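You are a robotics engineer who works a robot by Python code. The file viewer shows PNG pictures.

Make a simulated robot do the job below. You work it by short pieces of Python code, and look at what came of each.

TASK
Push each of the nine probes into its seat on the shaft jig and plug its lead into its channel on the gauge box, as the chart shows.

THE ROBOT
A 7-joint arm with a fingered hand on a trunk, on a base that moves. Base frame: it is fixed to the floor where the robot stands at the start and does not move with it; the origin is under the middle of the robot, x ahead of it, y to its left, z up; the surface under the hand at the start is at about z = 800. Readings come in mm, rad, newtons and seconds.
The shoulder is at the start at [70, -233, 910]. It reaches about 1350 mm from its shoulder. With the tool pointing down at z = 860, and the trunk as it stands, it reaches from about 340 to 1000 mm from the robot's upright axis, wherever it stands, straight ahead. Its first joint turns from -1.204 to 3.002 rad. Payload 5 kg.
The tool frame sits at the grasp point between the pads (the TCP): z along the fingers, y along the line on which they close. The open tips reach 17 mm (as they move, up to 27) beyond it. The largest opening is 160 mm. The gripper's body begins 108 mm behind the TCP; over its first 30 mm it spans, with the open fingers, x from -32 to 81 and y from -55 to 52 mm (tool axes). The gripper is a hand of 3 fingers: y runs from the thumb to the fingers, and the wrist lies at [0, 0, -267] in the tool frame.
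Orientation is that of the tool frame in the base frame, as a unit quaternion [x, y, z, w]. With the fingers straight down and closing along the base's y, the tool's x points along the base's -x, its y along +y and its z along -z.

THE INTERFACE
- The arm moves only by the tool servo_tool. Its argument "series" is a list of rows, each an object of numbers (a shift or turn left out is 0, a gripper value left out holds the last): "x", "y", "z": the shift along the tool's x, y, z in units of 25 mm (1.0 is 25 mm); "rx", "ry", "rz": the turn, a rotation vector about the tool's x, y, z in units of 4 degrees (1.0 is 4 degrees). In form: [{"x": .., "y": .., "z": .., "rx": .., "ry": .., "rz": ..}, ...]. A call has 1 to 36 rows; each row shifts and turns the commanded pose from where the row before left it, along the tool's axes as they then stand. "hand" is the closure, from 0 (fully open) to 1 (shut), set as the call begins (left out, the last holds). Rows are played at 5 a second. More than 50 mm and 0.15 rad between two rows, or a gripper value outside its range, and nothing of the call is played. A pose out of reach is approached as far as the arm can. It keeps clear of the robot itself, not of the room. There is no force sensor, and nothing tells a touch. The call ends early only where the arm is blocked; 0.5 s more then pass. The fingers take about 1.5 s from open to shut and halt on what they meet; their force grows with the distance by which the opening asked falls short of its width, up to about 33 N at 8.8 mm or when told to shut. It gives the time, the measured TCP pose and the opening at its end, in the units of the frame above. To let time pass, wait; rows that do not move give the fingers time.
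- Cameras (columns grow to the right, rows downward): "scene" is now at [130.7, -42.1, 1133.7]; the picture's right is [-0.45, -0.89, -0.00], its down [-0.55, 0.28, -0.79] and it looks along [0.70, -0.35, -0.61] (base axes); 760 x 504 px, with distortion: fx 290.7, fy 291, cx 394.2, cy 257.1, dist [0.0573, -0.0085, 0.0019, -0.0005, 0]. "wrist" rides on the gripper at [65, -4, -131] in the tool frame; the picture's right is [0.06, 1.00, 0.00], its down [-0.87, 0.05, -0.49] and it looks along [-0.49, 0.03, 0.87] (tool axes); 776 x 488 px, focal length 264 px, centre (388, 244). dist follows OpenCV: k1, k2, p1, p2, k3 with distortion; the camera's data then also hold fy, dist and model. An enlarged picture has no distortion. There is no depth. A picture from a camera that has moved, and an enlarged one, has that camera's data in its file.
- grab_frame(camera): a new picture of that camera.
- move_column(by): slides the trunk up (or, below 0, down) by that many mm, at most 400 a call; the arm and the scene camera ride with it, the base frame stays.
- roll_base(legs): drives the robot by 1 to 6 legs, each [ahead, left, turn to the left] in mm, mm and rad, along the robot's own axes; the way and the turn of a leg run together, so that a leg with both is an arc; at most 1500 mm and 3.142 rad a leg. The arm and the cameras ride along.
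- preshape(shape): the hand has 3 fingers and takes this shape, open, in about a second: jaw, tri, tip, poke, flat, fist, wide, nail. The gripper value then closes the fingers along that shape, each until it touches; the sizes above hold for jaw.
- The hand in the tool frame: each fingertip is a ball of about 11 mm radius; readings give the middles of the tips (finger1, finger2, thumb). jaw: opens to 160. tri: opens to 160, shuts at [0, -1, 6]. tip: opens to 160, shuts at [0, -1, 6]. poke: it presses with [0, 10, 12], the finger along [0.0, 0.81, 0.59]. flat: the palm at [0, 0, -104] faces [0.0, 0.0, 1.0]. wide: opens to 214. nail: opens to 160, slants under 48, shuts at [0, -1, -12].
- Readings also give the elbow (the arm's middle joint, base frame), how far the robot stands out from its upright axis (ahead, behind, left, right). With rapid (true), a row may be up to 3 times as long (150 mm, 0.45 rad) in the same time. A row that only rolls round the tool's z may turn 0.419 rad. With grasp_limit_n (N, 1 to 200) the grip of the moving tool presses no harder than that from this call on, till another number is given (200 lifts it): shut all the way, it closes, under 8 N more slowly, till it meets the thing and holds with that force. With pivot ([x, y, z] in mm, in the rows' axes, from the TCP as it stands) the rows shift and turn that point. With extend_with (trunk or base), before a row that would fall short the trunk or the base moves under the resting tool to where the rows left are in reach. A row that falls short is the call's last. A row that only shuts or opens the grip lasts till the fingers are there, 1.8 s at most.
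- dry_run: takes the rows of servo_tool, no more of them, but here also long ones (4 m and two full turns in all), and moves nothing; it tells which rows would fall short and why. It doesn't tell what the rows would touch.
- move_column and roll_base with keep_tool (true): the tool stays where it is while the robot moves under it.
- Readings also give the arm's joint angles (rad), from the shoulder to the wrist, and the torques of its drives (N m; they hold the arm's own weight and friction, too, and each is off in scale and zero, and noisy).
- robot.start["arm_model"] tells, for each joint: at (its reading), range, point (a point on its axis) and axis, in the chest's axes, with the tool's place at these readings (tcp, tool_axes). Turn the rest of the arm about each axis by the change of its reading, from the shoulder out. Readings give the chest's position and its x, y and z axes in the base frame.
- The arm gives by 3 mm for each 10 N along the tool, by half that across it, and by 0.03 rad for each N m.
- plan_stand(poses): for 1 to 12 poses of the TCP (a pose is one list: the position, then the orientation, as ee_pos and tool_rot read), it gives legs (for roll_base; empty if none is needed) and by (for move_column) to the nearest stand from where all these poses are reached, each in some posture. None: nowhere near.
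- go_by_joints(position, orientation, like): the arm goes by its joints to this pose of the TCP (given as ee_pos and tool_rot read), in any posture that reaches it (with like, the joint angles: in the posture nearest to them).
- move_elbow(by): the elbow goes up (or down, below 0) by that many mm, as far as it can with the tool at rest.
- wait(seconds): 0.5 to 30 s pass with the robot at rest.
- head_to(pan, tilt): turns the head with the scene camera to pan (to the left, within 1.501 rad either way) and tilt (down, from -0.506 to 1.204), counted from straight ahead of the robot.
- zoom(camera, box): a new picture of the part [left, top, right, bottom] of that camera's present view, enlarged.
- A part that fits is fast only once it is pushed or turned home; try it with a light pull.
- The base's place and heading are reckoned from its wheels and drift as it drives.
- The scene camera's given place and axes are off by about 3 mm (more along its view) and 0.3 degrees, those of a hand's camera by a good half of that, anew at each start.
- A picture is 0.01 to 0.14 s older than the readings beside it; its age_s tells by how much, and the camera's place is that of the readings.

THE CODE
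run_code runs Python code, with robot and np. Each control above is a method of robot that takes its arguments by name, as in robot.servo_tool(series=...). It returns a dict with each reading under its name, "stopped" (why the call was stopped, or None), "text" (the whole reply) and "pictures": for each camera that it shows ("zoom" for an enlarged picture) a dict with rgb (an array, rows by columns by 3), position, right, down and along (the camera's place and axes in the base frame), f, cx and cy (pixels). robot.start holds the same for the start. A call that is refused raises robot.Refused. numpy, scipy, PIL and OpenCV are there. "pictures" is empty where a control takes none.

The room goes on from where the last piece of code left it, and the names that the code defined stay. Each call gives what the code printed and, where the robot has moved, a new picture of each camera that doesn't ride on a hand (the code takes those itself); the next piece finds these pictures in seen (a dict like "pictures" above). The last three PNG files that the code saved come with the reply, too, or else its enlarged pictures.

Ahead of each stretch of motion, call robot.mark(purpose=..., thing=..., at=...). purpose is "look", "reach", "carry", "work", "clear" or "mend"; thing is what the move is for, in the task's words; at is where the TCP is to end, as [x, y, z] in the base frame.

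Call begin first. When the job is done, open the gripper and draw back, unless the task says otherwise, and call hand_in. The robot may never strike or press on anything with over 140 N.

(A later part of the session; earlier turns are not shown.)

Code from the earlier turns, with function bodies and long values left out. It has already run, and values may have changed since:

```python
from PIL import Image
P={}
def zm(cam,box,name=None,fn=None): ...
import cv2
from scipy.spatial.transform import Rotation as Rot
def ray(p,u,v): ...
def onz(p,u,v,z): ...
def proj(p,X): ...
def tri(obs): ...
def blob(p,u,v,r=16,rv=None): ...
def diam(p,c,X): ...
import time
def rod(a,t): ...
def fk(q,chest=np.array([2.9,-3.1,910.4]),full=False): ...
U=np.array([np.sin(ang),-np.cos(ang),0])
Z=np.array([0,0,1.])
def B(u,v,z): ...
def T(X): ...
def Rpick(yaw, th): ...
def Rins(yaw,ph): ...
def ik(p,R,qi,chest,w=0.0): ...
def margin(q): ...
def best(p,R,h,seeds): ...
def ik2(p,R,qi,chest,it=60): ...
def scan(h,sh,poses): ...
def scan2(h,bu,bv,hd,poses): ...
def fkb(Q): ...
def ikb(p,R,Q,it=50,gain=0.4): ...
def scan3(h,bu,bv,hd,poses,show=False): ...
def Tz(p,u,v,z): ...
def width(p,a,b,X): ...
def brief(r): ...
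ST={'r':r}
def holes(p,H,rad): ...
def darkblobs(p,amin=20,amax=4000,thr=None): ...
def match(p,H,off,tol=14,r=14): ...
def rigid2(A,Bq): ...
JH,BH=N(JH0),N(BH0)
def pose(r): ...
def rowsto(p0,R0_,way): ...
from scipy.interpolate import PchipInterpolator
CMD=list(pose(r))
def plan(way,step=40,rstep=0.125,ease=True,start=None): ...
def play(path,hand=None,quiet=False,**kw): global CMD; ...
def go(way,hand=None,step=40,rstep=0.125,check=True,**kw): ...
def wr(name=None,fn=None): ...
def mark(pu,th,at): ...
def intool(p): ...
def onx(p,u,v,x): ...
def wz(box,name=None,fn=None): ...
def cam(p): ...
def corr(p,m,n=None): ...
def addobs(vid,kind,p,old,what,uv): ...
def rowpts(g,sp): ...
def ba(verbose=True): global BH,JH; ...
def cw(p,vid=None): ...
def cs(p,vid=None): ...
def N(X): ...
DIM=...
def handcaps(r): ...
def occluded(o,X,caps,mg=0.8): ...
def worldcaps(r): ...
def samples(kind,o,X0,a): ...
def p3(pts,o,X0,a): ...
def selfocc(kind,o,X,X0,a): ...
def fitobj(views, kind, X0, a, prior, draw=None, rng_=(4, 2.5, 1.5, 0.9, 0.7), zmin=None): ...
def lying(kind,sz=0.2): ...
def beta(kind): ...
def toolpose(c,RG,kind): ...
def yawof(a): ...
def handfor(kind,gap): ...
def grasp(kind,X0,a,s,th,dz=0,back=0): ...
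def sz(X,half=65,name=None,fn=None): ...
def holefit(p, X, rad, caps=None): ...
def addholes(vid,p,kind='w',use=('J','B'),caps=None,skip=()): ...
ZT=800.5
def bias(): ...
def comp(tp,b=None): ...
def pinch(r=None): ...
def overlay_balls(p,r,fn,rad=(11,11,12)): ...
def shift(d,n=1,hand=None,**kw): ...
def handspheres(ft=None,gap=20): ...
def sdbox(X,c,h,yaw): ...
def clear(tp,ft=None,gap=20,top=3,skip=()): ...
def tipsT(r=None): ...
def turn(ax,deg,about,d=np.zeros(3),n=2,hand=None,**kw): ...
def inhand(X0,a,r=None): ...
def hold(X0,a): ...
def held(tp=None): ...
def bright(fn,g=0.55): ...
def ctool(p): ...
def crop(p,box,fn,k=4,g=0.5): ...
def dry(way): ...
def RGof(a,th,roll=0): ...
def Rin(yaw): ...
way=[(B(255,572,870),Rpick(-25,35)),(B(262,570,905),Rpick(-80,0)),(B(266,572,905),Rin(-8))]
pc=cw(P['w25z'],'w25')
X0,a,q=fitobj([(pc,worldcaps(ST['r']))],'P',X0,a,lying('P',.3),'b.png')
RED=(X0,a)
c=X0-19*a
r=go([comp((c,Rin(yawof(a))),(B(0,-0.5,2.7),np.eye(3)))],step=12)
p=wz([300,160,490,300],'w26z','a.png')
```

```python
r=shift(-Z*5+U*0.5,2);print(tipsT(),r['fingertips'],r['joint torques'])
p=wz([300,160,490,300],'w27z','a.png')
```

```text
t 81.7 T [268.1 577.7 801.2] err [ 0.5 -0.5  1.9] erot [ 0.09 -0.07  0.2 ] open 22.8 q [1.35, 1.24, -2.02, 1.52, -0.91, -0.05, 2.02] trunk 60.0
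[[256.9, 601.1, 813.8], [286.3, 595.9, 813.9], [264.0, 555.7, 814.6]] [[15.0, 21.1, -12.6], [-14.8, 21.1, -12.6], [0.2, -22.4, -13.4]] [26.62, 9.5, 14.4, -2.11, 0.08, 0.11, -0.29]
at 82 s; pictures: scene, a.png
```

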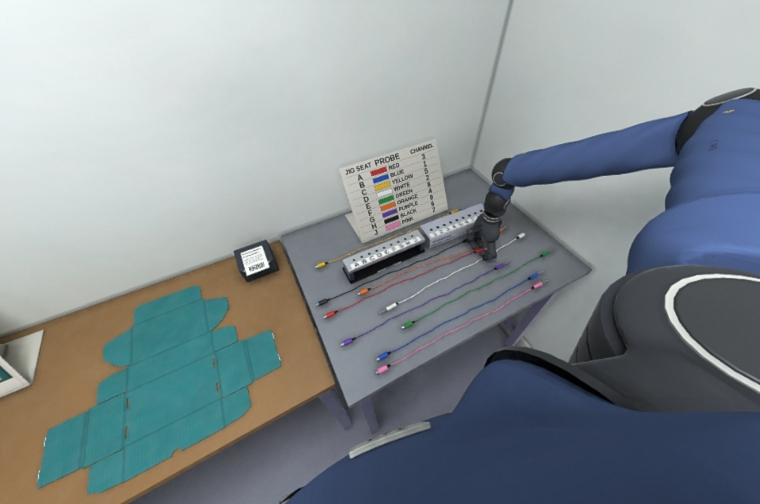

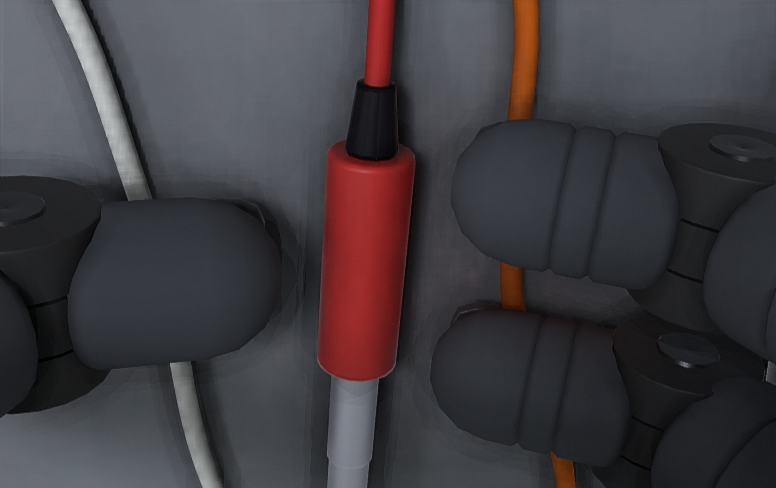

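```python
ft0=np.array(r['fingertips'])
for i in range(3):
    r=shift(-Z*1.5,1);print(tipsT(),r['fingertips'],r['joint torques'])
    if np.abs(np.array(r['fingertips'])-ft0).max()>0.1: break
p=wz([300,160,490,300],'w28z','a.png')
```

```text
t 82.4 T [268.5 577.9 800.8] err [ 1.  -0.3  3. ] erot [ 0.09 -0.07  0.2 ] open 22.8 q [1.35, 1.24, -2.02, 1.52, -0.91, -0.05, 2.02] trunk 60.0
[[257.4, 601.3, 813.4], [286.7, 596.1, 813.5], [264.4, 555.9, 814.2]] [[15.0, 21.1, -12.6], [-14.8, 21.1, -12.6], [0.2, -22.4, -13.4]] [25.36, 9.62, 14.35, -2.24, 0.02, 0.13, -0.22]
t 82.8 T [267.8 577.3 800.3] err [ 0.3 -0.9  4. ] erot [ 0.18 -0.15  0.05] open 23.3 q [1.35, 1.24, -2.01, 1.52, -0.91, -0.05, 2.02] trunk 60.0
[[256.7, 600.7, 812.9], [286.0, 595.5, 813.0], [263.6, 555.3, 813.6]] [[15.0, 21.1, -12.6], [-14.8, 21.1, -12.6], [0.2, -22.4, -13.4]] [25.18, 8.47, 13.66, -1.02, -0.01, 0.41, -0.21]
t 83.3 T [267.4 577.4 799.8] err [-0.1 -0.8  5. ] erot [ 0.26 -0.22  0.05] open 23.4 q [1.34, 1.24, -2.01, 1.52, -0.91, -0.05, 2.02] trunk 60.0
[[256.3, 600.8, 812.5], [285.7, 595.5, 812.6], [263.3, 555.3, 813.1]] [[15.0, 21.1, -12.6], [-14.8, 21.1, -12.6], [0.2, -22.4, -13.4]] [23.55, 7.78, 12.82, -0.55, 0.05, 0.9, -0.33]
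at 83 s; pictures: scene, a.png
```

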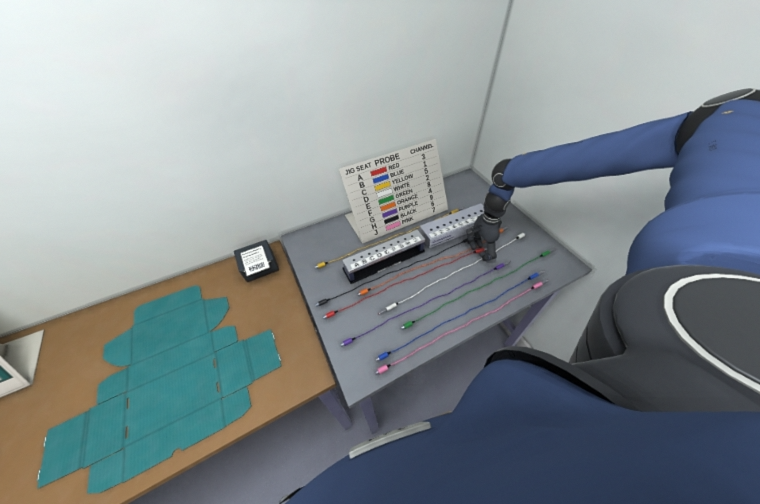

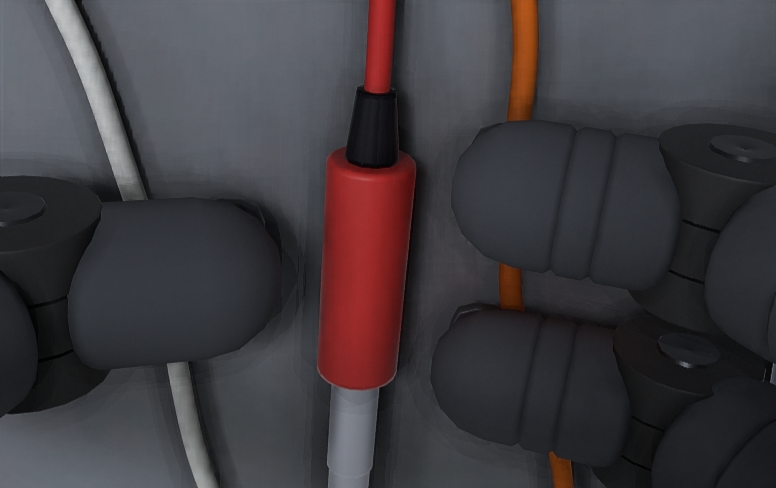

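```python
pc=cw(P['w28z']);X0,a,q=fitobj([(pc,worldcaps(ST['r']))],'P',*RED,lying('P',5));print(T(X0),yawof(a),q)
r=shift(Z*0.7,1,hand=1.0,grasp_limit_n=5);print(tipsT(),r['fingertips'],r['joint torques'])
p=wz([300,160,490,300],'w29z','a.png')
mark('carry','red probe',JH[0]+Z*30)
r=play([(CMD[0]+Z*h,CMD[1]) for h in (8,16,24)]);print(tipsT(),r['fingertips'],r['joint torques'])
p=wz([300,160,490,300],'w30z','b.png');sz(pose(r)[0],40,None,'c.png')
```

```text
[286.94 575.42 806.64] -10.180910525306446 (110, 0.9)
t 84.9 T [266.6 578.5 801.1] err [-0.9  0.3  5.6] erot [ 0.42 -0.21  0.14] open 7.1 q [1.34, 1.24, -2.01, 1.52, -0.91, -0.05, 2.02] trunk 60.0
[[254.9, 594.3, 813.6], [284.2, 590.1, 812.4], [263.3, 562.5, 814.0]] [[14.2, 13.6, -12.4], [-15.3, 14.6, -11.1], [0.5, -16.2, -13.0]] [22.07, 8.65, 10.33, -1.17, -0.81, 0.63, -0.3]
t 86.0 T [268.  576.9 821.8] err [ 0.4 -1.3  2.3] erot [ 0.25 -0.06  0.3 ] open 6.4 q [1.42, 1.26, -2.05, 1.56, -0.94, -0.05, 2.03] trunk 60.0
[[255.1, 591.9, 833.7], [285.2, 587.3, 833.4], [264.7, 560.9, 834.7]] [[15.2, 12.7, -11.8], [-15.2, 13.3, -11.5], [0.5, -16.2, -13.0]] [24.9, 5.18, 14.59, -2.1, -0.02, 0.29, -0.27]
at 86 s; pictures: scene, a.png, b.png, c.png
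```

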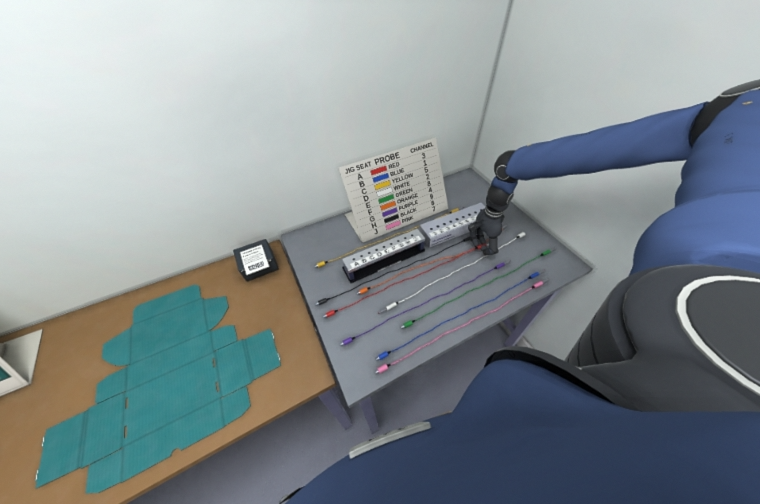

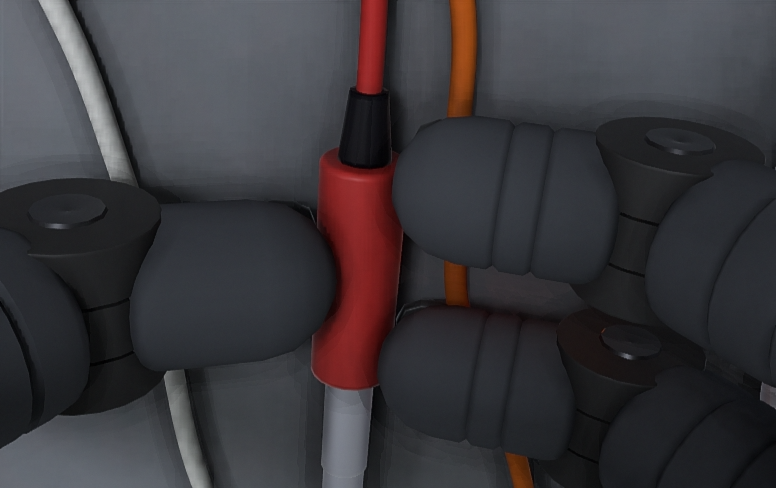

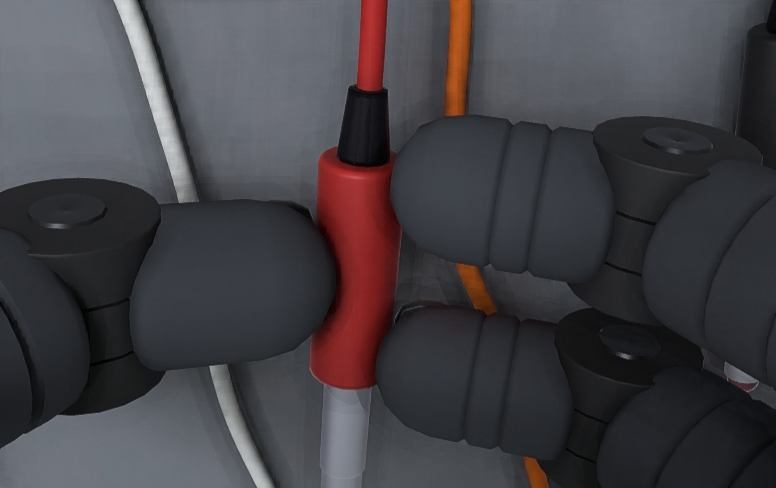

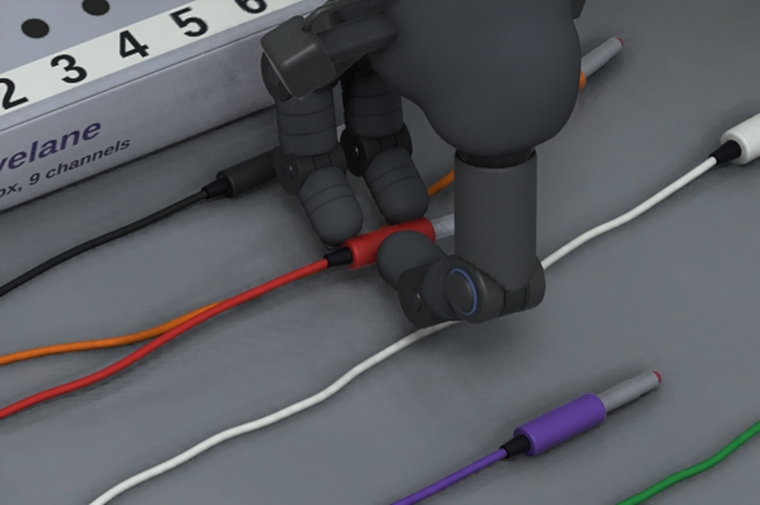

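```python
def toolrel(X0,a,r=None):
    pt,Rt=pose(r or ST['r']);return (Rt.T@(X0-pt)).round(2),(Rt.T@a).round(3)
pt,Rt=pose(ST['r']);pc=cw(P['w30z'])
X0,a,q=fitobj([(pc,worldcaps(ST['r']))],'P',pt+Rt@np.array([-21,-1,-5.5]),-Rt[:,0],lambda X,a:np.array([(X-pt)@Rt[:,2]/5+1.1]),'a.png');print(toolrel(X0,a),q);hold(X0,a)
print(toolrel(*fitobj([(cw(P['w29z']),worldcaps(P['w29z']['r']))],'P',*RED,lying('P',5))[:2],r=P['w29z']['r']))
r=go([(CMD[0]+Z*55-U*25,CMD[1])],step=22);print(r['fingertips'])
p=wz([300,160,490,300],'w31z','b.png');sz(pose(r)[0]-Z*30,63,None,'c.png')
pt,Rt=pose(ST['r'])
X0,a,q=fitobj([(cw(p),worldcaps(ST['r']))],'P',*held(),lambda X,a:np.array([(X-pt)@Rt[:,2]/5+1.1]));print(toolrel(X0,a),q)
```

```text
(array([-20.6,  -0.9,  -5.2]), array([-1.  , -0.  , -0.04])) (62, 0.84)
(array([-19.44,   0.1 ,  -4.7 ]), array([-1., -0.,  0.]))
t 87.3 T [243.5 576.9 878.2] err [ 0.9 -1.3  3.7] erot [ 0.26 -0.22  0.2 ] open 6.4 q [1.48, 1.3, -2.0, 1.66, -1.05, -0.08, 2.08] trunk 60.0
[[15.2, 12.7, -11.8], [-15.2, 13.3, -11.5], [0.5, -16.2, -13.0]]
(array([-18.63,  -0.21,  -6.61]), array([-1.  , -0.02, -0.02])) (58, 0.76)
at 87 s; pictures: scene, a.png, b.png, c.png
```

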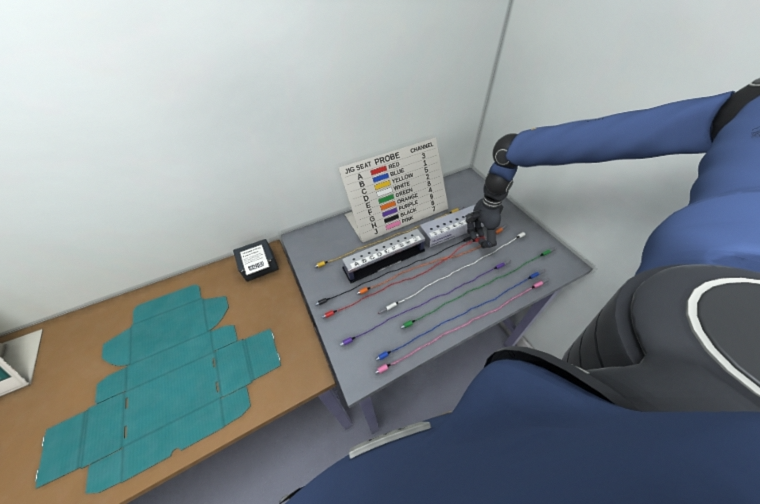

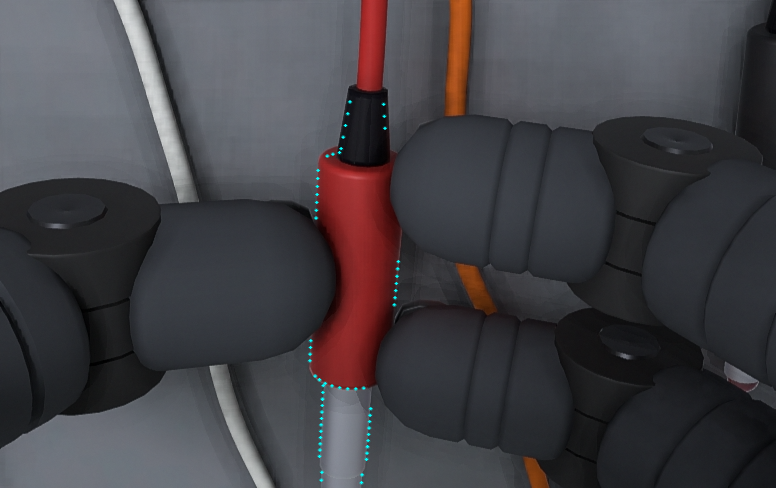

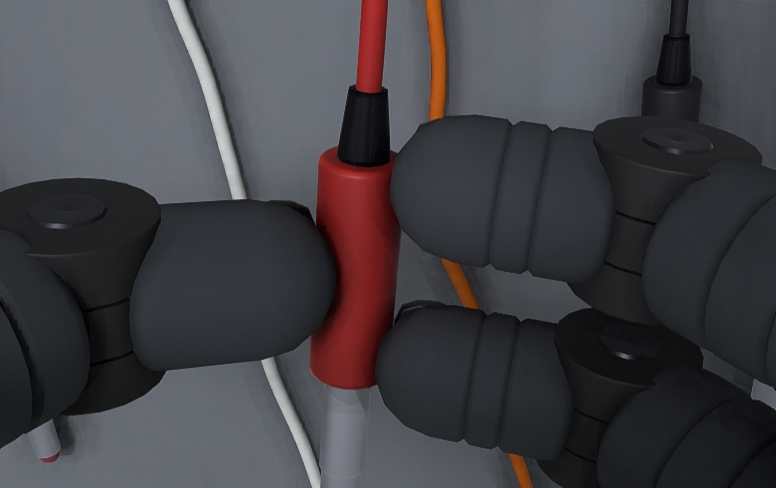

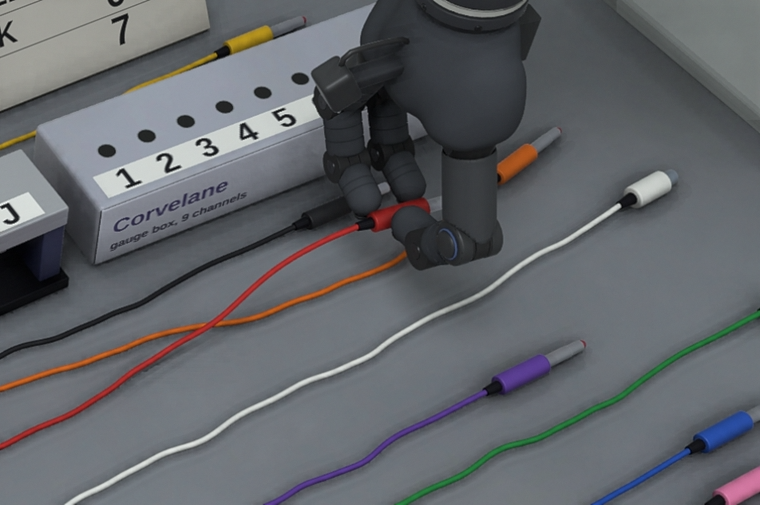

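```python
def fingerpts(t,sg,x):
    y=abs(t[1]);d=np.array([x,sg*(y+24),t[2]-10]);m=np.array([x,sg*((52 if sg>0 else 58)+(y-23)*0.45),-62]);b=np.array([x,sg*33,-110]);return d,m,b
def handcaps(r):
    f1,f2,th=[np.array(x,float) for x in r['fingertips']];caps=[]
    for t,sg,x in((f1,1,15),(f2,1,-15),(th,-1,0)):
        if t[2]<-5: d,m,b=fingerpts(t,sg,x)
        else: d=np.array([x,t[1]+sg*15,-16]);m=np.array([x,sg*((52 if sg>0 else 57)+(abs(t[1])-25.5)*0.4),-56]);b=np.array([x,sg*35,-110])
        caps+=[(t,d,11.3),(d,d,15),(d,m,13),(m,m,19),(m,b,17)]
    return caps
def handspheres(ft=None,gap=14):
    ft=ft or [[15,gap,-12],[-15,gap,-12],[0,-gap-2,-12.5]]
    S=[];f1,f2,th=[np.array(x,float) for x in ft]
    for nm,t,sg,x,k in(('f1',f1,1,15,1),('f2',f2,1,-15,1),('th',th,-1,0,1.06)):
        d,m,b=fingerpts(t,sg,x)
        S+=[(nm+'tip',t,11*k),(nm+'d',(t+d)/2,11*k),(nm+'k1',d,12.5*k),(nm+'m',(d+m)/2,12.5*k),(nm+'k2',m,15*k),(nm+'p',(2*m+b)/3,14*k),(nm+'p',(m+2*b)/3,14*k)]
    for y in(-25,0,25):
        for z in(-125,-150): S.append(('palm',np.array([0,y,z]),34))
    S+=[('cam',np.array([66,-4,-136]),24),('stalk',np.array([42,-4,-145]),14),('pack',np.array([-38,-10,-150]),18),('neck',np.array([0,0,-190]),40),('wrist',np.array([0,0,-228]),48),('wrist',np.array([0,0,-267]),55)]
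    return S
def Rh(psi,th): return Rpick(psi+180,th)
ST['h']=(np.array([-20.0,-0.8,-5.3]),np.array([-1.,0,-0.01]))
def over(H,h,psi,th=90,level=True):
    # tool pose that puts the held body's front face h above hole H, axis vertical
    R=Rh(psi,th)
    if level:
        a=R@ST['h'][1];a/=np.linalg.norm(a);ax=np.cross(a,-Z);R=Rot.from_rotvec(ax/max(np.linalg.norm(ax),1e-9)*np.arcsin(np.linalg.norm(ax))).as_matrix()@R
    return H+Z*h-R@ST['h'][0],R
for psi in(-30,-40,-50): print(psi,clear(over(JH[0],13,psi)))
way=[(B(110,590,985),Rh(-20,35)),(B(-90,660,1005),Rh(-40,75)),over(JH[0],33+22,-45)]
print(dry(way+[over(JH[0],13,-45)]))
mark('carry','red probe',over(JH[0],13,-45)[0])
r=go(way,step=35,rstep=0.11);print(r['fingertips'])
wr('w32','a.png');sz(JH[0]+Z*20,90,None,'b.png')
```

```text
-30 [(-2.3, 'jig', 'palm'), (53.2, 'table', 'wrist'), (69.7, 'box', 'wrist')]
-40 [(2.3, 'jig', 'f2k2'), (53.2, 'table', 'wrist'), (112.6, 'box', 'wrist')]
-50 [(2.3, 'jig', 'f2k2'), (53.2, 'table', 'wrist'), (129.0, 'chart', 'f2k1')]
every row is in reach
fingertips at the last pose, as now bent (base frame): [[745.0, -72.0, 928.0], [746.0, -72.0, 898.0], [732.0, -46.0, 913.0]]
t 91.5 T [-204.4  724.7  956.2] err [-1.3 -1.7  2.8] erot [-0.12  0.06  0.3 ] open 5.9 q [0.91, 1.01, -1.93, 1.73, 0.8, 0.22, 2.67] trunk 60.0
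[[15.2, 12.7, -11.8], [-15.2, 13.3, -11.5], [0.4, -15.2, -12.6]]
at 92 s; pictures: scene, a.png, b.png
```

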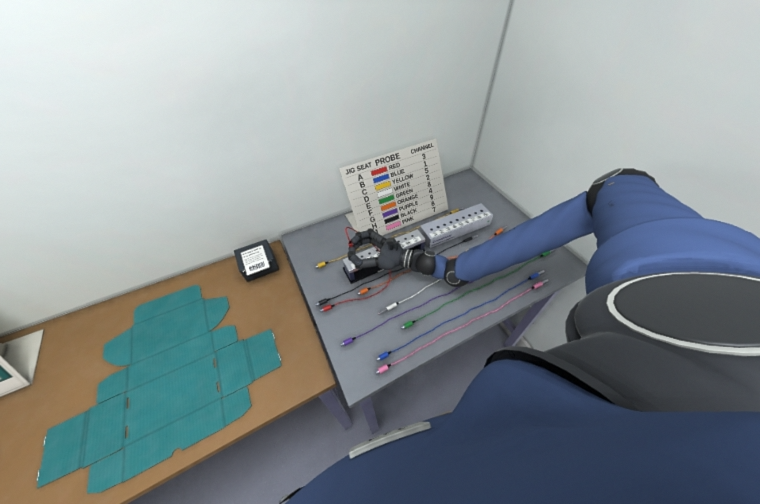

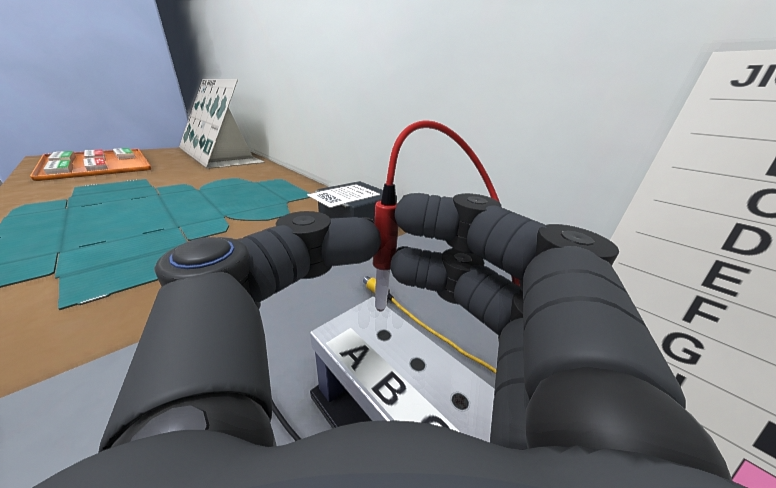

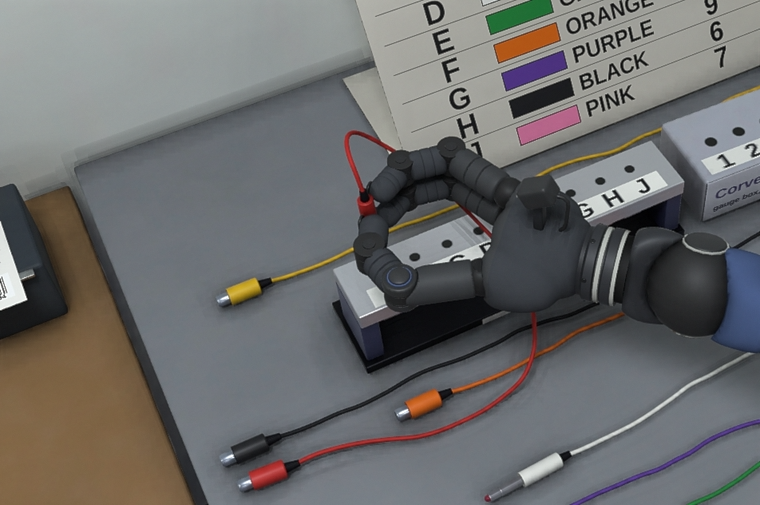

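```python
SEG=20.0;NC=28
def envsd(X,hs=None,posts=()):
    # X in table axes; returns list of (distance, normal)
    out=[(X[:,2]-ZT,np.tile([0,0,1.],(len(X),1)))]
    for c,h in(((-80,714,839),(156,29,39)),((251,716,830),(149,42,30))):
        d=X-np.array(c);q=np.abs(d)-np.array(h);m=np.maximum(q,0);L=np.linalg.norm(m,axis=1)
        n=np.where(L[:,None]>0,m/np.maximum(L,1e-9)[:,None],np.eye(3)[q.argmax(1)])*np.sign(d+1e-9);out.append((L+np.minimum(q.max(1),0),n))
    n=np.array([0,-0.866,0.5]);d=(X-np.array([94,840,800]))@n;d=np.where((np.abs(X[:,0]-94)<211)&(X[:,2]<1060)&(d>-20),d,99);out.append((d,np.tile(n,(len(X),1))))
    if len(posts):
        Pp=np.array(posts);C=np.concatenate([np.broadcast_to(Pp[None,:,:2],(len(X),len(Pp),2)),np.minimum(X[:,None,2:],Pp[None,:,2:])],2);D=X[:,None]-C;L=np.linalg.norm(D,axis=2);i=L.argmin(1);k=np.arange(len(X));out.append((L[k,i]-7,D[k,i]/L[k,i][:,None]))
    if hs is not None:
        D=X[:,None]-hs[0][None];L=np.linalg.norm(D,axis=2);d=L-hs[1][None];i=d.argmin(1);k=np.arange(len(X));out.append((d[k,i],D[k,i]/L[k,i][:,None]))
    return out
class Lead:
    # nodes 0,1: end a (0 = inside the body, 1 = boot); last two: end b
    def __init__(s,X,Lg=48,mend=(150,150),mu=0.6):
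        s.X=np.array(X,float);n=len(s.X);s.V=np.zeros((n,3));s.m=np.full(n,SEG);s.m[[0,1]]=mend[0]/2;s.m[[-1,-2]]=mend[1]/2;s.mu=mu
        s.rad=np.full(n,2.);s.rad[[0,1,-1,-2]]=7
        D=np.diff(np.eye(n),2,axis=0);s.K=np.kron(D.T@D*Lg**3*9810/SEG**3,np.eye(3));s.fix={}
        W=np.zeros((2*n-1,n));W[::2]=np.eye(n);W[1::2]=(np.eye(n)[1:]+np.eye(n)[:-1])/2;s.W=W;s.r2=W@s.rad;s.m2=W@s.m/2
    def step(s,dt=0.02,hs=None,posts=()):
        n=len(s.X);x=s.X;M=np.repeat(s.m,3);d=np.diff(x,axis=0);L=np.linalg.norm(d,axis=1);t=d/L[:,None]
        J=np.zeros((n-1,n,3));k=np.arange(n-1);J[k,k]=-t;J[k,k+1]=t;J=J.reshape(n-1,-1)
        A0=np.diag(M*(1+dt*5))+dt*dt*s.K;b0=M*s.V.ravel()+dt*(-s.K@x.ravel()-M*np.tile([0,0,9810.],n))
        if hasattr(s,'lam'):
            D1=np.diff(np.eye(n),axis=0);A0=A0+dt*np.kron(D1.T@(np.maximum(s.lam,0)[:,None]/SEG*D1),np.eye(3))*dt*1.0
        X2=s.W@x;E=envsd(X2,hs,posts);v=s.V.copy();kc=SEG*9810/0.15
        for it in range(3):
            V2=s.W@v;C=np.zeros((len(X2),3,3));f=np.zeros((len(X2),3))
            for j,(dd,nn) in enumerate(E):
                g=dd-s.r2;
                if j>0: g[:3]=99;g[-3:]=99
                if j==len(E)-1 and hs is not None:
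                    if 0 in s.fix and s.hand==0: g[:4]=99
                    else: g[-4:]=99
                g=np.maximum(g,-0.6);vn=(V2*nn).sum(1);act=(g+dt*np.minimum(vn,0)<0.02)
                if not act.any(): continue
                nnT=nn[:,:,None]*nn[:,None];N_=np.maximum(-kc*(g+dt*vn),0)*act;N_=np.minimum(N_,s.m2*9810*4);vt=np.linalg.norm(V2-vn[:,None]*nn,axis=1)
                C+=act[:,None,None]*(kc*dt*dt*nnT)+(dt*s.mu*N_/np.maximum(vt,3))[:,None,None]*(np.eye(3)-nnT);f+=(act*(-kc*g*dt))[:,None]*nn
            A=A0+np.einsum('ki,kj,kab->iajb',s.W,s.W,C,optimize=True).reshape(3*n,3*n);b=b0+(s.W.T@f).ravel()
            for i,p in s.fix.items():
                for c in range(3): A[3*(i%n)+c,3*(i%n)+c]+=1e8;b[3*(i%n)+c]+=1e8*(p[c]-x[i,c])/dt
            sol=np.linalg.solve(np.block([[A,J.T],[J,-1e-6*np.eye(n-1)]]),np.r_[b,-(L-SEG)/dt*0.8]);v=sol[:3*n].reshape(n,3)
        s.lam=sol[3*n:]/dt;s.V=v;s.X=x+dt*v
    def clamp(s,end,boot,a):
        i,j=(0,1) if end==0 else(-1,-2);s.fix[j]=boot;s.fix[i]=boot+a*SEG
    def free(s,end):
        for i in((0,1) if end==0 else(-1,-2)): s.fix.pop(i,None)
    def carry(s,end,kind,h,start,path,posts=(),sub=8,settle=15):
        S=handspheres();Hc=np.array([q[1] for q in S]);Hr=np.array([q[2] for q in S]);s.hand=end;Lb=DIM[kind]['L']+(10 if kind=='P' else 12);tr=[]
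        pp=[start]+list(path)+[path[-1]]*int(settle/sub+1)
        for (p0,Ra),(p1,Rb) in zip(pp,pp[1:]):
            rv=Rot.from_matrix(Ra.T@Rb).as_rotvec()
            for k in range(1,sub+1):
                p=p0+(p1-p0)*k/sub;R=Ra@Rot.from_rotvec(rv*k/sub).as_matrix();a=R@h[1];s.clamp(end,T(p+R@h[0]-a*Lb),T(a));s.step(0.2/sub,(T(p+Hc@R.T),Hr),posts)
            tr.append(s.X.copy())
        return tr
    def rest(s,n=40,posts=()):
        for i in range(n): s.step(0.025,None,posts)
    def copy(s):
        import copy;return copy.deepcopy(s)
def straight(pb,gb,**kw):
    pb=np.array(pb,float);gb=np.array(gb,float);d=(gb-pb)/np.linalg.norm(gb-pb);k=np.arange(-1,NC+2)
    X=pb+np.outer(k*SEG,d);X[:,2]=ZT+2;X[[0,1,-1,-2],2]=ZT+7;X[2:-2,1]+=2*np.sin(k[2:-2]*1.1);return Lead(X,**kw)
COL=dict(red=(220,40,40),blue=(40,80,220),yellow=(220,190,30),white=(170,170,170),green=(30,150,60),orange=(240,130,30),purple=(130,60,190),black=(20,20,20),pink=(240,130,190))
def plotleads(sets,fn,sc=0.62):
    ims=[]
    for items in sets:
        im=np.full((int(620*sc)+int(330*sc),int(1000*sc),3),255,np.uint8)
        tp=lambda u,v:(int((u+410)*sc),int((920-v)*sc));sd=lambda u,z:(int((u+410)*sc),int((620+1120-z)*sc))
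        cv2.rectangle(im,tp(-397,920),tp(580,320),(200,200,200),1);cv2.rectangle(im,tp(-236,743),tp(76,685),(120,120,120),1);cv2.rectangle(im,tp(102,758),tp(400,674),(120,120,120),1);cv2.line(im,tp(-116,840),tp(304,840),(0,0,0),1)
        cv2.rectangle(im,sd(-236,878),sd(76,800),(120,120,120),1);cv2.rectangle(im,sd(102,860),sd(400,800),(120,120,120),1)
        for h in np.r_[T(JH),T(BH)]: cv2.circle(im,tp(*h[:2]),3,(0,0,0),1)
        for X,c in items:
            c=COL.get(c,c)
            for a,b in zip(X,X[1:]):
                cv2.line(im,tp(*a[:2]),tp(*b[:2]),c,1 if max(a[2],b[2])<812 else 2,cv2.LINE_AA);cv2.line(im,sd(a[0],a[2]),sd(b[0],b[2]),c,1,cv2.LINE_AA)
            for i,j in((0,1),(-1,-2)): cv2.line(im,tp(*X[j,:2]),tp(*(X[j]+2.3*(X[i]-X[j]))[:2]),c,7)
        ims.append(im)
    while len(ims)%2: ims.append(np.full_like(ims[0],255))
    Image.fromarray(np.vstack([np.hstack(ims[i:i+2]) for i in range(0,len(ims),2)])).save(fn)
t=time.time()
st0=(B(267,578,801),Rh(-10,0));pth=[(st0[0]+Z*h,st0[1]) for h in(8,16,24)];pth+=plan([(B(243,578,877),st0[1])],step=22,start=pth[-1]);pth+=plan(way,step=35,rstep=0.11,start=pth[-1])
sets=[];SIM={}
for Lg in(42,55):
    L=straight((240,582,807),(-321,604,807),Lg=Lg);L.rest(10);tr=L.carry(0,'P',ST['h'],st0,pth);SIM[Lg]=L
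    sets.append([(X,(255,200,200)) for X in tr[6::4]]+[(L.X,'red')])
print(time.time()-t);plotleads(sets,'a.png')
p=sz(B(-250,660,830),70,'s33','b.png');print('red plug now')
```

```text
10.107059240341187
red plug now
at 92 s; pictures: a.png, b.png
```

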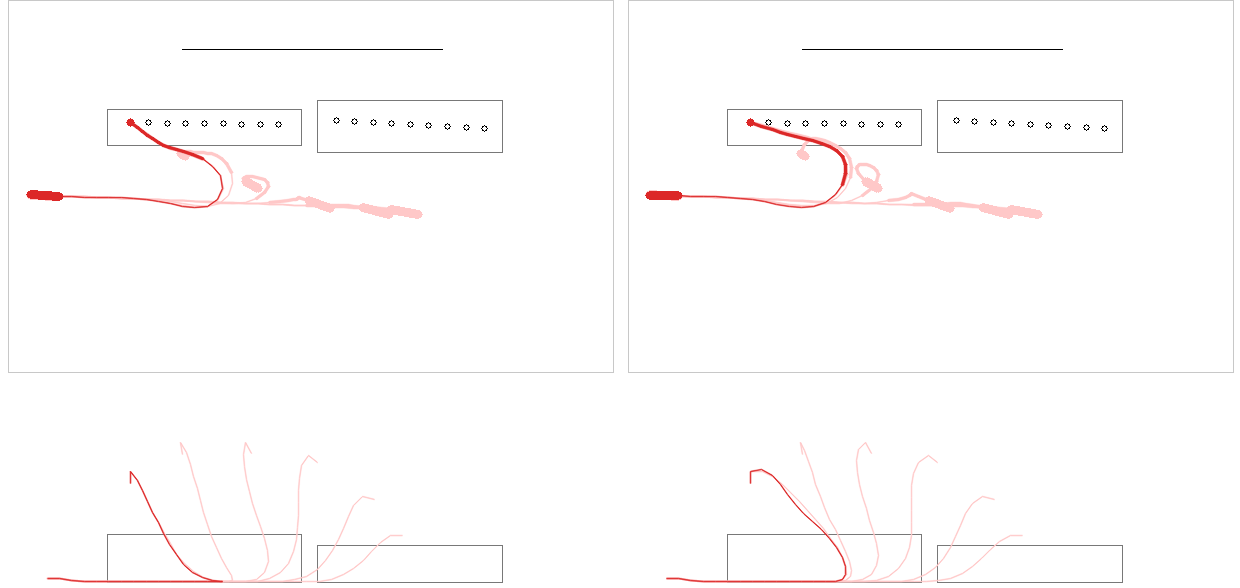

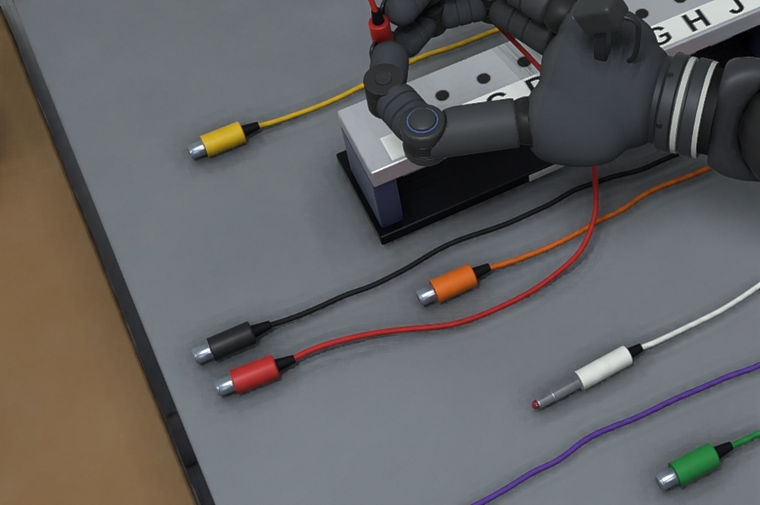

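```python
def frompts(pts,**kw):
    pts=np.array(pts,float);s_=np.r_[0,np.cumsum(np.linalg.norm(np.diff(pts,axis=0),axis=1))];f=PchipInterpolator(s_,pts);d=f(np.linspace(0,s_[-1],600));s2_=np.r_[0,np.cumsum(np.linalg.norm(np.diff(d,axis=0),axis=1))]
    print('len',s2_[-1].round());X=np.stack([np.interp(np.linspace(0,s2_[-1],NC+1),s2_,d[:,c]) for c in range(3)],1)
    e=lambda a,b:a+(a-b)/np.linalg.norm(a-b)*SEG
    return Lead(np.r_[[e(X[0],X[1])],X,[e(X[-1],X[-2])]],**kw)
pc=cs(P['s33'],'s2');print([Tz(pc,*q,802.5).round().tolist() for q in((297,357),(400,330),(480,315),(560,272))])
L0=frompts([(-200,721,980),(-199,723,1000),(-190,740,1012),(-168,768,990),(-150,775,945),(-132,750,905),(-118,705,884),(-108,660,850),(-110,615,808),(-150,592,802),(-230,600,802),(-280,620,802),(-320,622,807)],Lg=52)
here=(CMD[0],CMD[1]);L0.carry(0,'P',ST['h'],here,[here]*2)
def finish(L,H,psi,kind='P',end=0,posts=()):
    L=L.copy();st=over(H,55,psi);L.carry(end,kind,ST['h'],st,plan([over(H,0,psi)],step=20,start=st),posts);L.rest(60,posts);return L
pre=over(JH[0],55,-40)
cands={'asis':[pre],
'front':[(B(-250,690,1010),Rh(-20,45)),(B(-270,560,1000),Rh(10,20)),(B(-230,640,985),Rh(-15,60)),pre],
'left':[(B(-290,720,1010),Rh(-20,50)),(B(-370,620,990),Rh(10,20)),(B(-290,660,985),Rh(-15,60)),pre],
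'high':[(B(-240,690,1100),Rh(-20,45)),(B(-280,580,1180),Rh(20,10)),(B(-290,580,1020),Rh(20,20)),(B(-240,660,985),Rh(-15,65)),pre]}
sets=[];t=time.time()
for k,wy in cands.items():
    L=L0.copy();tr=L.carry(0,'P',ST['h'],here,plan(wy,step=35,rstep=0.12,start=here));F=finish(L,JH[0],-40)
    sets.append([(X,(255,210,210)) for X in tr[::5]]+[(L.X,'blue'),(F.X,'red')])
print(time.time()-t);plotleads(sets,'a.png')
```

```text
[[-321.0, 632.0, 803.0], [-256.0, 618.0, 802.0], [-206.0, 603.0, 802.0], [-146.0, 607.0, 802.0]]
len 583.0
27.874279499053955
at 92 s; pictures: a.png
```

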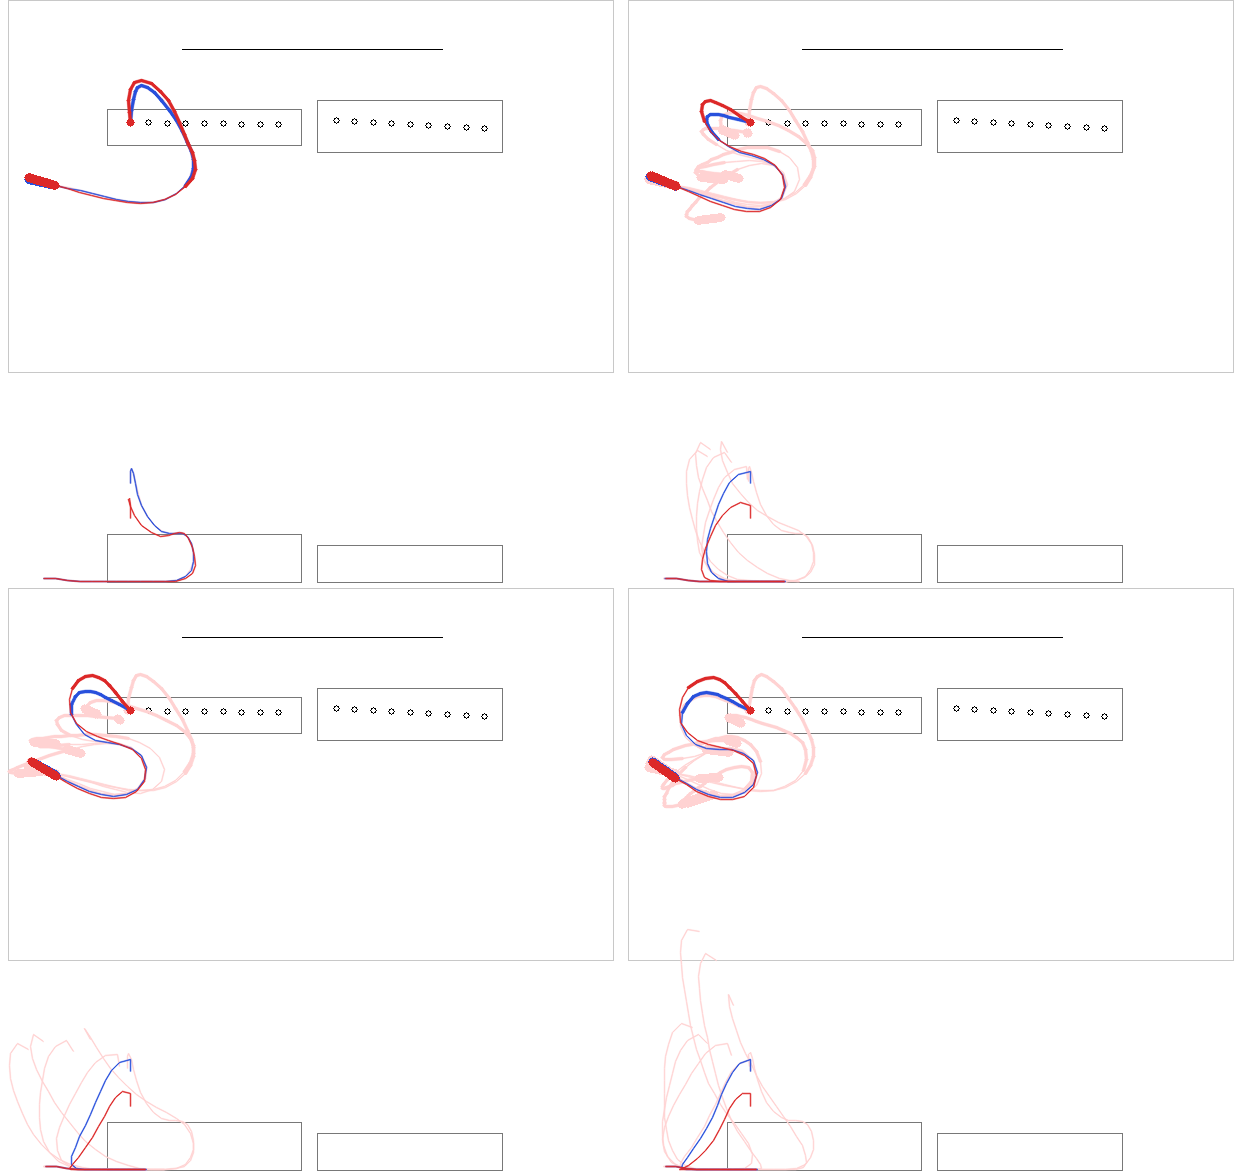

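```python
wy=cands['front'];print(dry(wy))
mark('carry','red probe',over(JH[0],13,-40)[0])
r=go(wy,step=35,rstep=0.13);print(r['fingertips'])
wr('w34','a.png');sz(JH[0]+Z*0,90,None,'b.png');p=wz([300,170,490,420],'w34z','c.png')
```

```text
every row is in reach
fingertips at the last pose, as now bent (base frame): [[747.0, -71.0, 970.0], [747.0, -71.0, 940.0], [732.0, -48.0, 955.0]]
t 97.7 T [-204.7  723.3  955.1] err [-1.3 -2.8  1.7] erot [-0.26 -0.17  0.59] open 0.1 q [0.92, 1.02, -1.9, 1.7, 0.73, 0.32, 2.7] trunk 60.0
[[15.2, 7.2, -13.2], [-14.7, 5.6, -12.6], [0.3, -7.6, -14.6]]
at 98 s; pictures: scene, a.png, b.png, c.png
```

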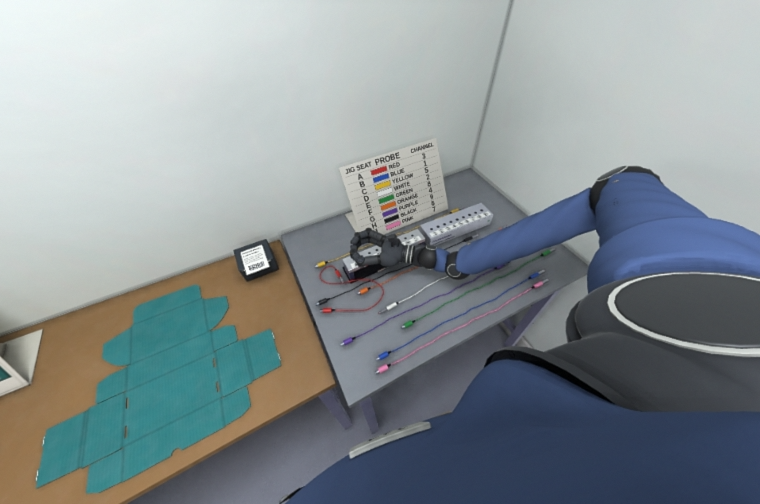

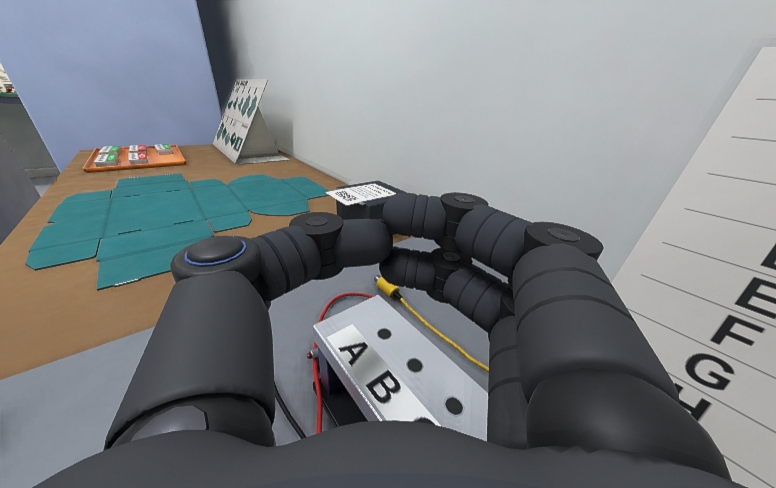

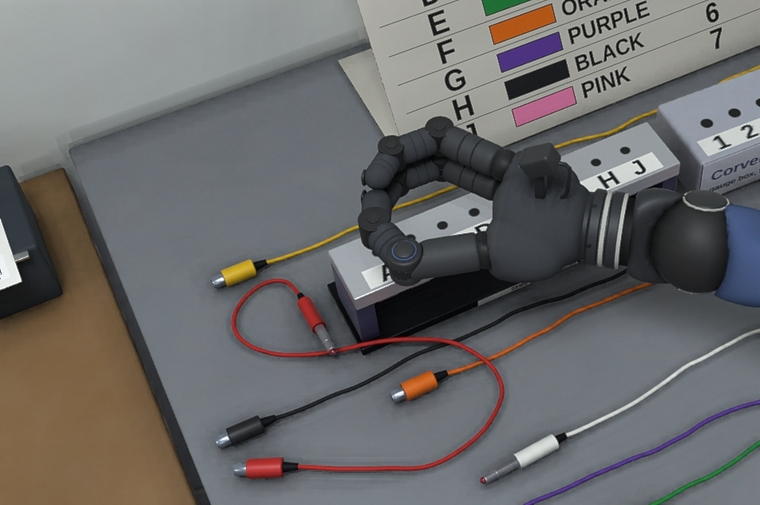

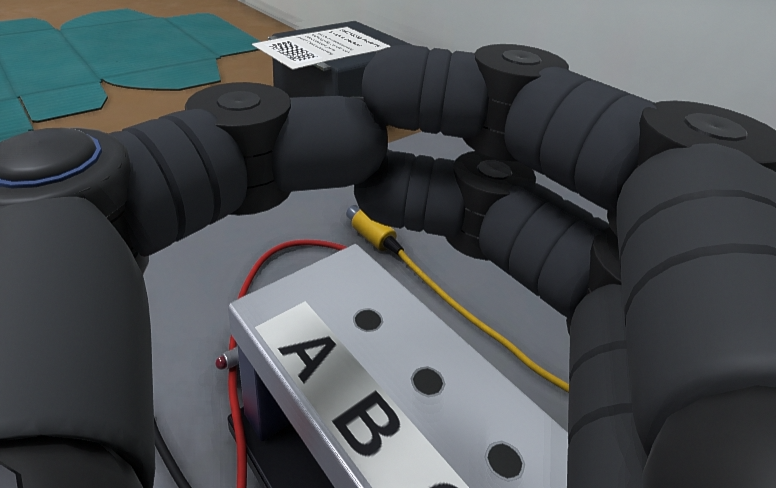

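```python
def rewarp(p,ref):
    # bring picture p to the pixel grid of ref (same camera mount)
    k=ref['f']/p['f'];M=np.array([[k,0,ref['cx']-k*p['cx']],[0,k,ref['cy']-k*p['cy']]]);return cv2.warpAffine(p['rgb'],M,ref['rgb'].shape[1::-1],flags=cv2.INTER_CUBIC)
ims=[rewarp(P[k],P['w30z'])[60:480,230:500] for k in('w29z','w30z','w31z','w32')]
im=np.hstack(ims);im=np.clip((im/255.)**0.65*280,0,255).astype(np.uint8);im=cv2.resize(im,None,fx=1.4,fy=1.4,interpolation=cv2.INTER_CUBIC)
for y in range(0,im.shape[0],60): im[y,::4]=(0,255,255)
Image.fromarray(im).save('a.png')
for k in('w29z','w30z','w31z','w32'):
    rr=P[k]['r'];pt,Rt=pose(rr)
    X0,a,q=fitobj([(cw(P[k]),worldcaps(rr))],'P',*held(pose(rr)),lambda X,a:np.array([(X-pt)@Rt[:,2]/5+1.1]));print(k,rr['clock'],rr['opening'],toolrel(X0,a,rr),q)
sz(B(-270,720,810),50,'s35','b.png')
```

```text
w29z 84.9 7.1 (array([-21.05,   0.17,  -1.43]), array([-0.99, -0.  ,  0.16])) (69, 0.84)
w30z 86.0 6.4 (array([-20.41,  -0.89,  -5.33]), array([-1.  , -0.  , -0.02])) (65, 0.83)
w31z 87.3 6.4 (array([-18.63,  -0.25,  -6.53]), array([-1.  , -0.03, -0.01])) (61, 0.75)
w32 91.5 5.9 (array([-21.49,  -1.85,  -5.32]), array([-0.99, -0.01, -0.1 ])) (88, 0.72)
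at 98 s; pictures: a.png, b.png
```

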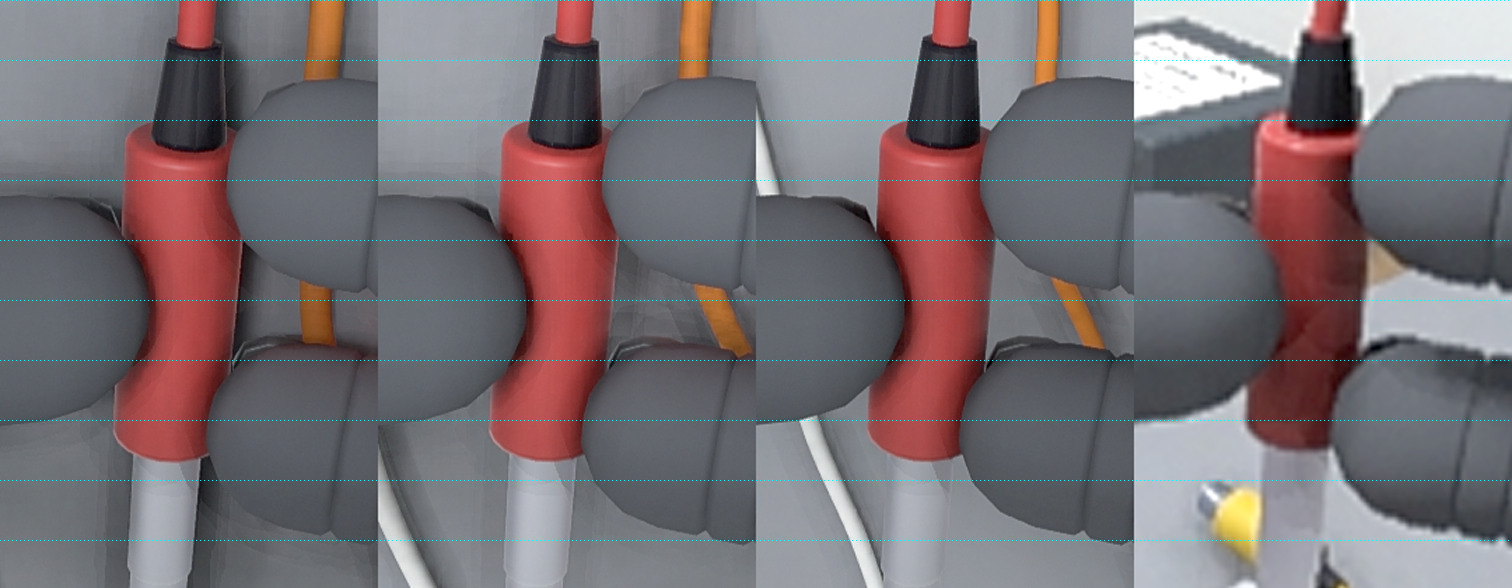

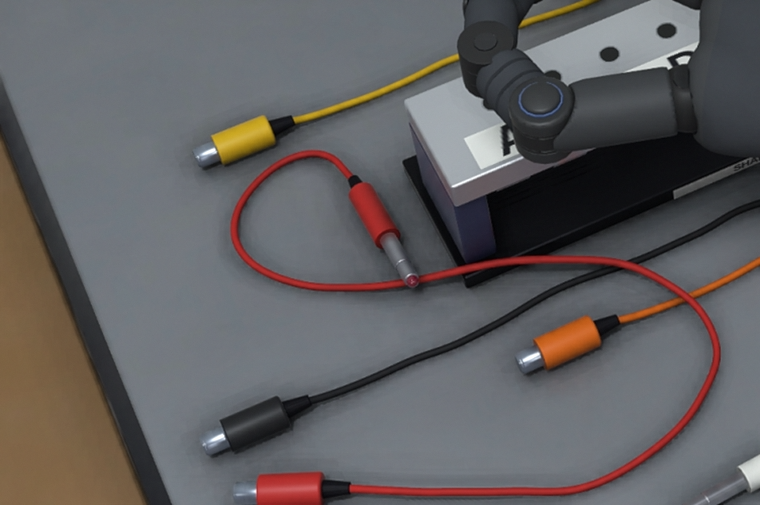

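```python
pc=cs(P['s35'],'s2')
X0=onz(pc,387,240,807);a=X0-onz(pc,361,190,807)
X0,a,q=fitobj([(pc,None)],'P',X0,a,lambda X,a:np.array([(X[2]-807)/0.5,a[2]/0.03]),'a.png');print(T(X0),yawof(a),T(a),q,'rear',T(X0-36*a),'boot',T(X0-46*a),'tip',T(X0+33*a));RED=(X0,a)
print('cable',[Tz(pc,*q,802.5).round().tolist()[:2] for q in((345,170),(315,153),(270,170),(237,225),(265,272),(340,288),(412,282),(560,260),(680,292),(716,360),(640,460),(500,493),(352,490))])
print('jig base',[Tz(pc,*q,808).round().tolist() for q in((403,160),(466,280))],'top',[Tz(pc,*q,878.4).round().tolist() for q in((405,101),(449,189))])
print('yellow plug',[Tz(pc,*q,808).round().tolist() for q in((198,157),(272,130))],'black',[Tz(pc,*q,808).round().tolist() for q in((204,445),(285,412))],'orange',[Tz(pc,*q,808).round().tolist() for q in((520,363),(597,333))])
print('cam',T(pc['position']))
```

```text
[-262.18  724.26  806.75] -88.9329417539807 [ 0.02 -1.    0.08] (126, 0.86) rear [-262.85  760.14  803.9 ] boot [-263.04  770.11  803.11] tip [-261.57  691.37  809.36]
cable [[-264.0, 777.0], [-274.0, 794.0], [-297.0, 795.0], [-323.0, 771.0], [-320.0, 739.0], [-292.0, 713.0], [-261.0, 699.0], [-194.0, 676.0], [-152.0, 632.0], [-155.0, 590.0], [-209.0, 561.0], [-271.0, 576.0], [-328.0, 610.0]]
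jig base [[-238.0, 764.0, 808.0], [-239.0, 684.0, 808.0]] top [[-235.0, 742.0, 878.0], [-237.0, 686.0, 878.0]]
yellow plug [[-326.0, 815.0, 808.0], [-288.0, 813.0, 808.0]] black [[-378.0, 660.0, 808.0], [-340.0, 658.0, 808.0]] orange [[-236.0, 630.0, 808.0], [-198.0, 627.0, 808.0]]
cam [-378.14   98.77 1693.94]
at 98 s; pictures: a.png
```

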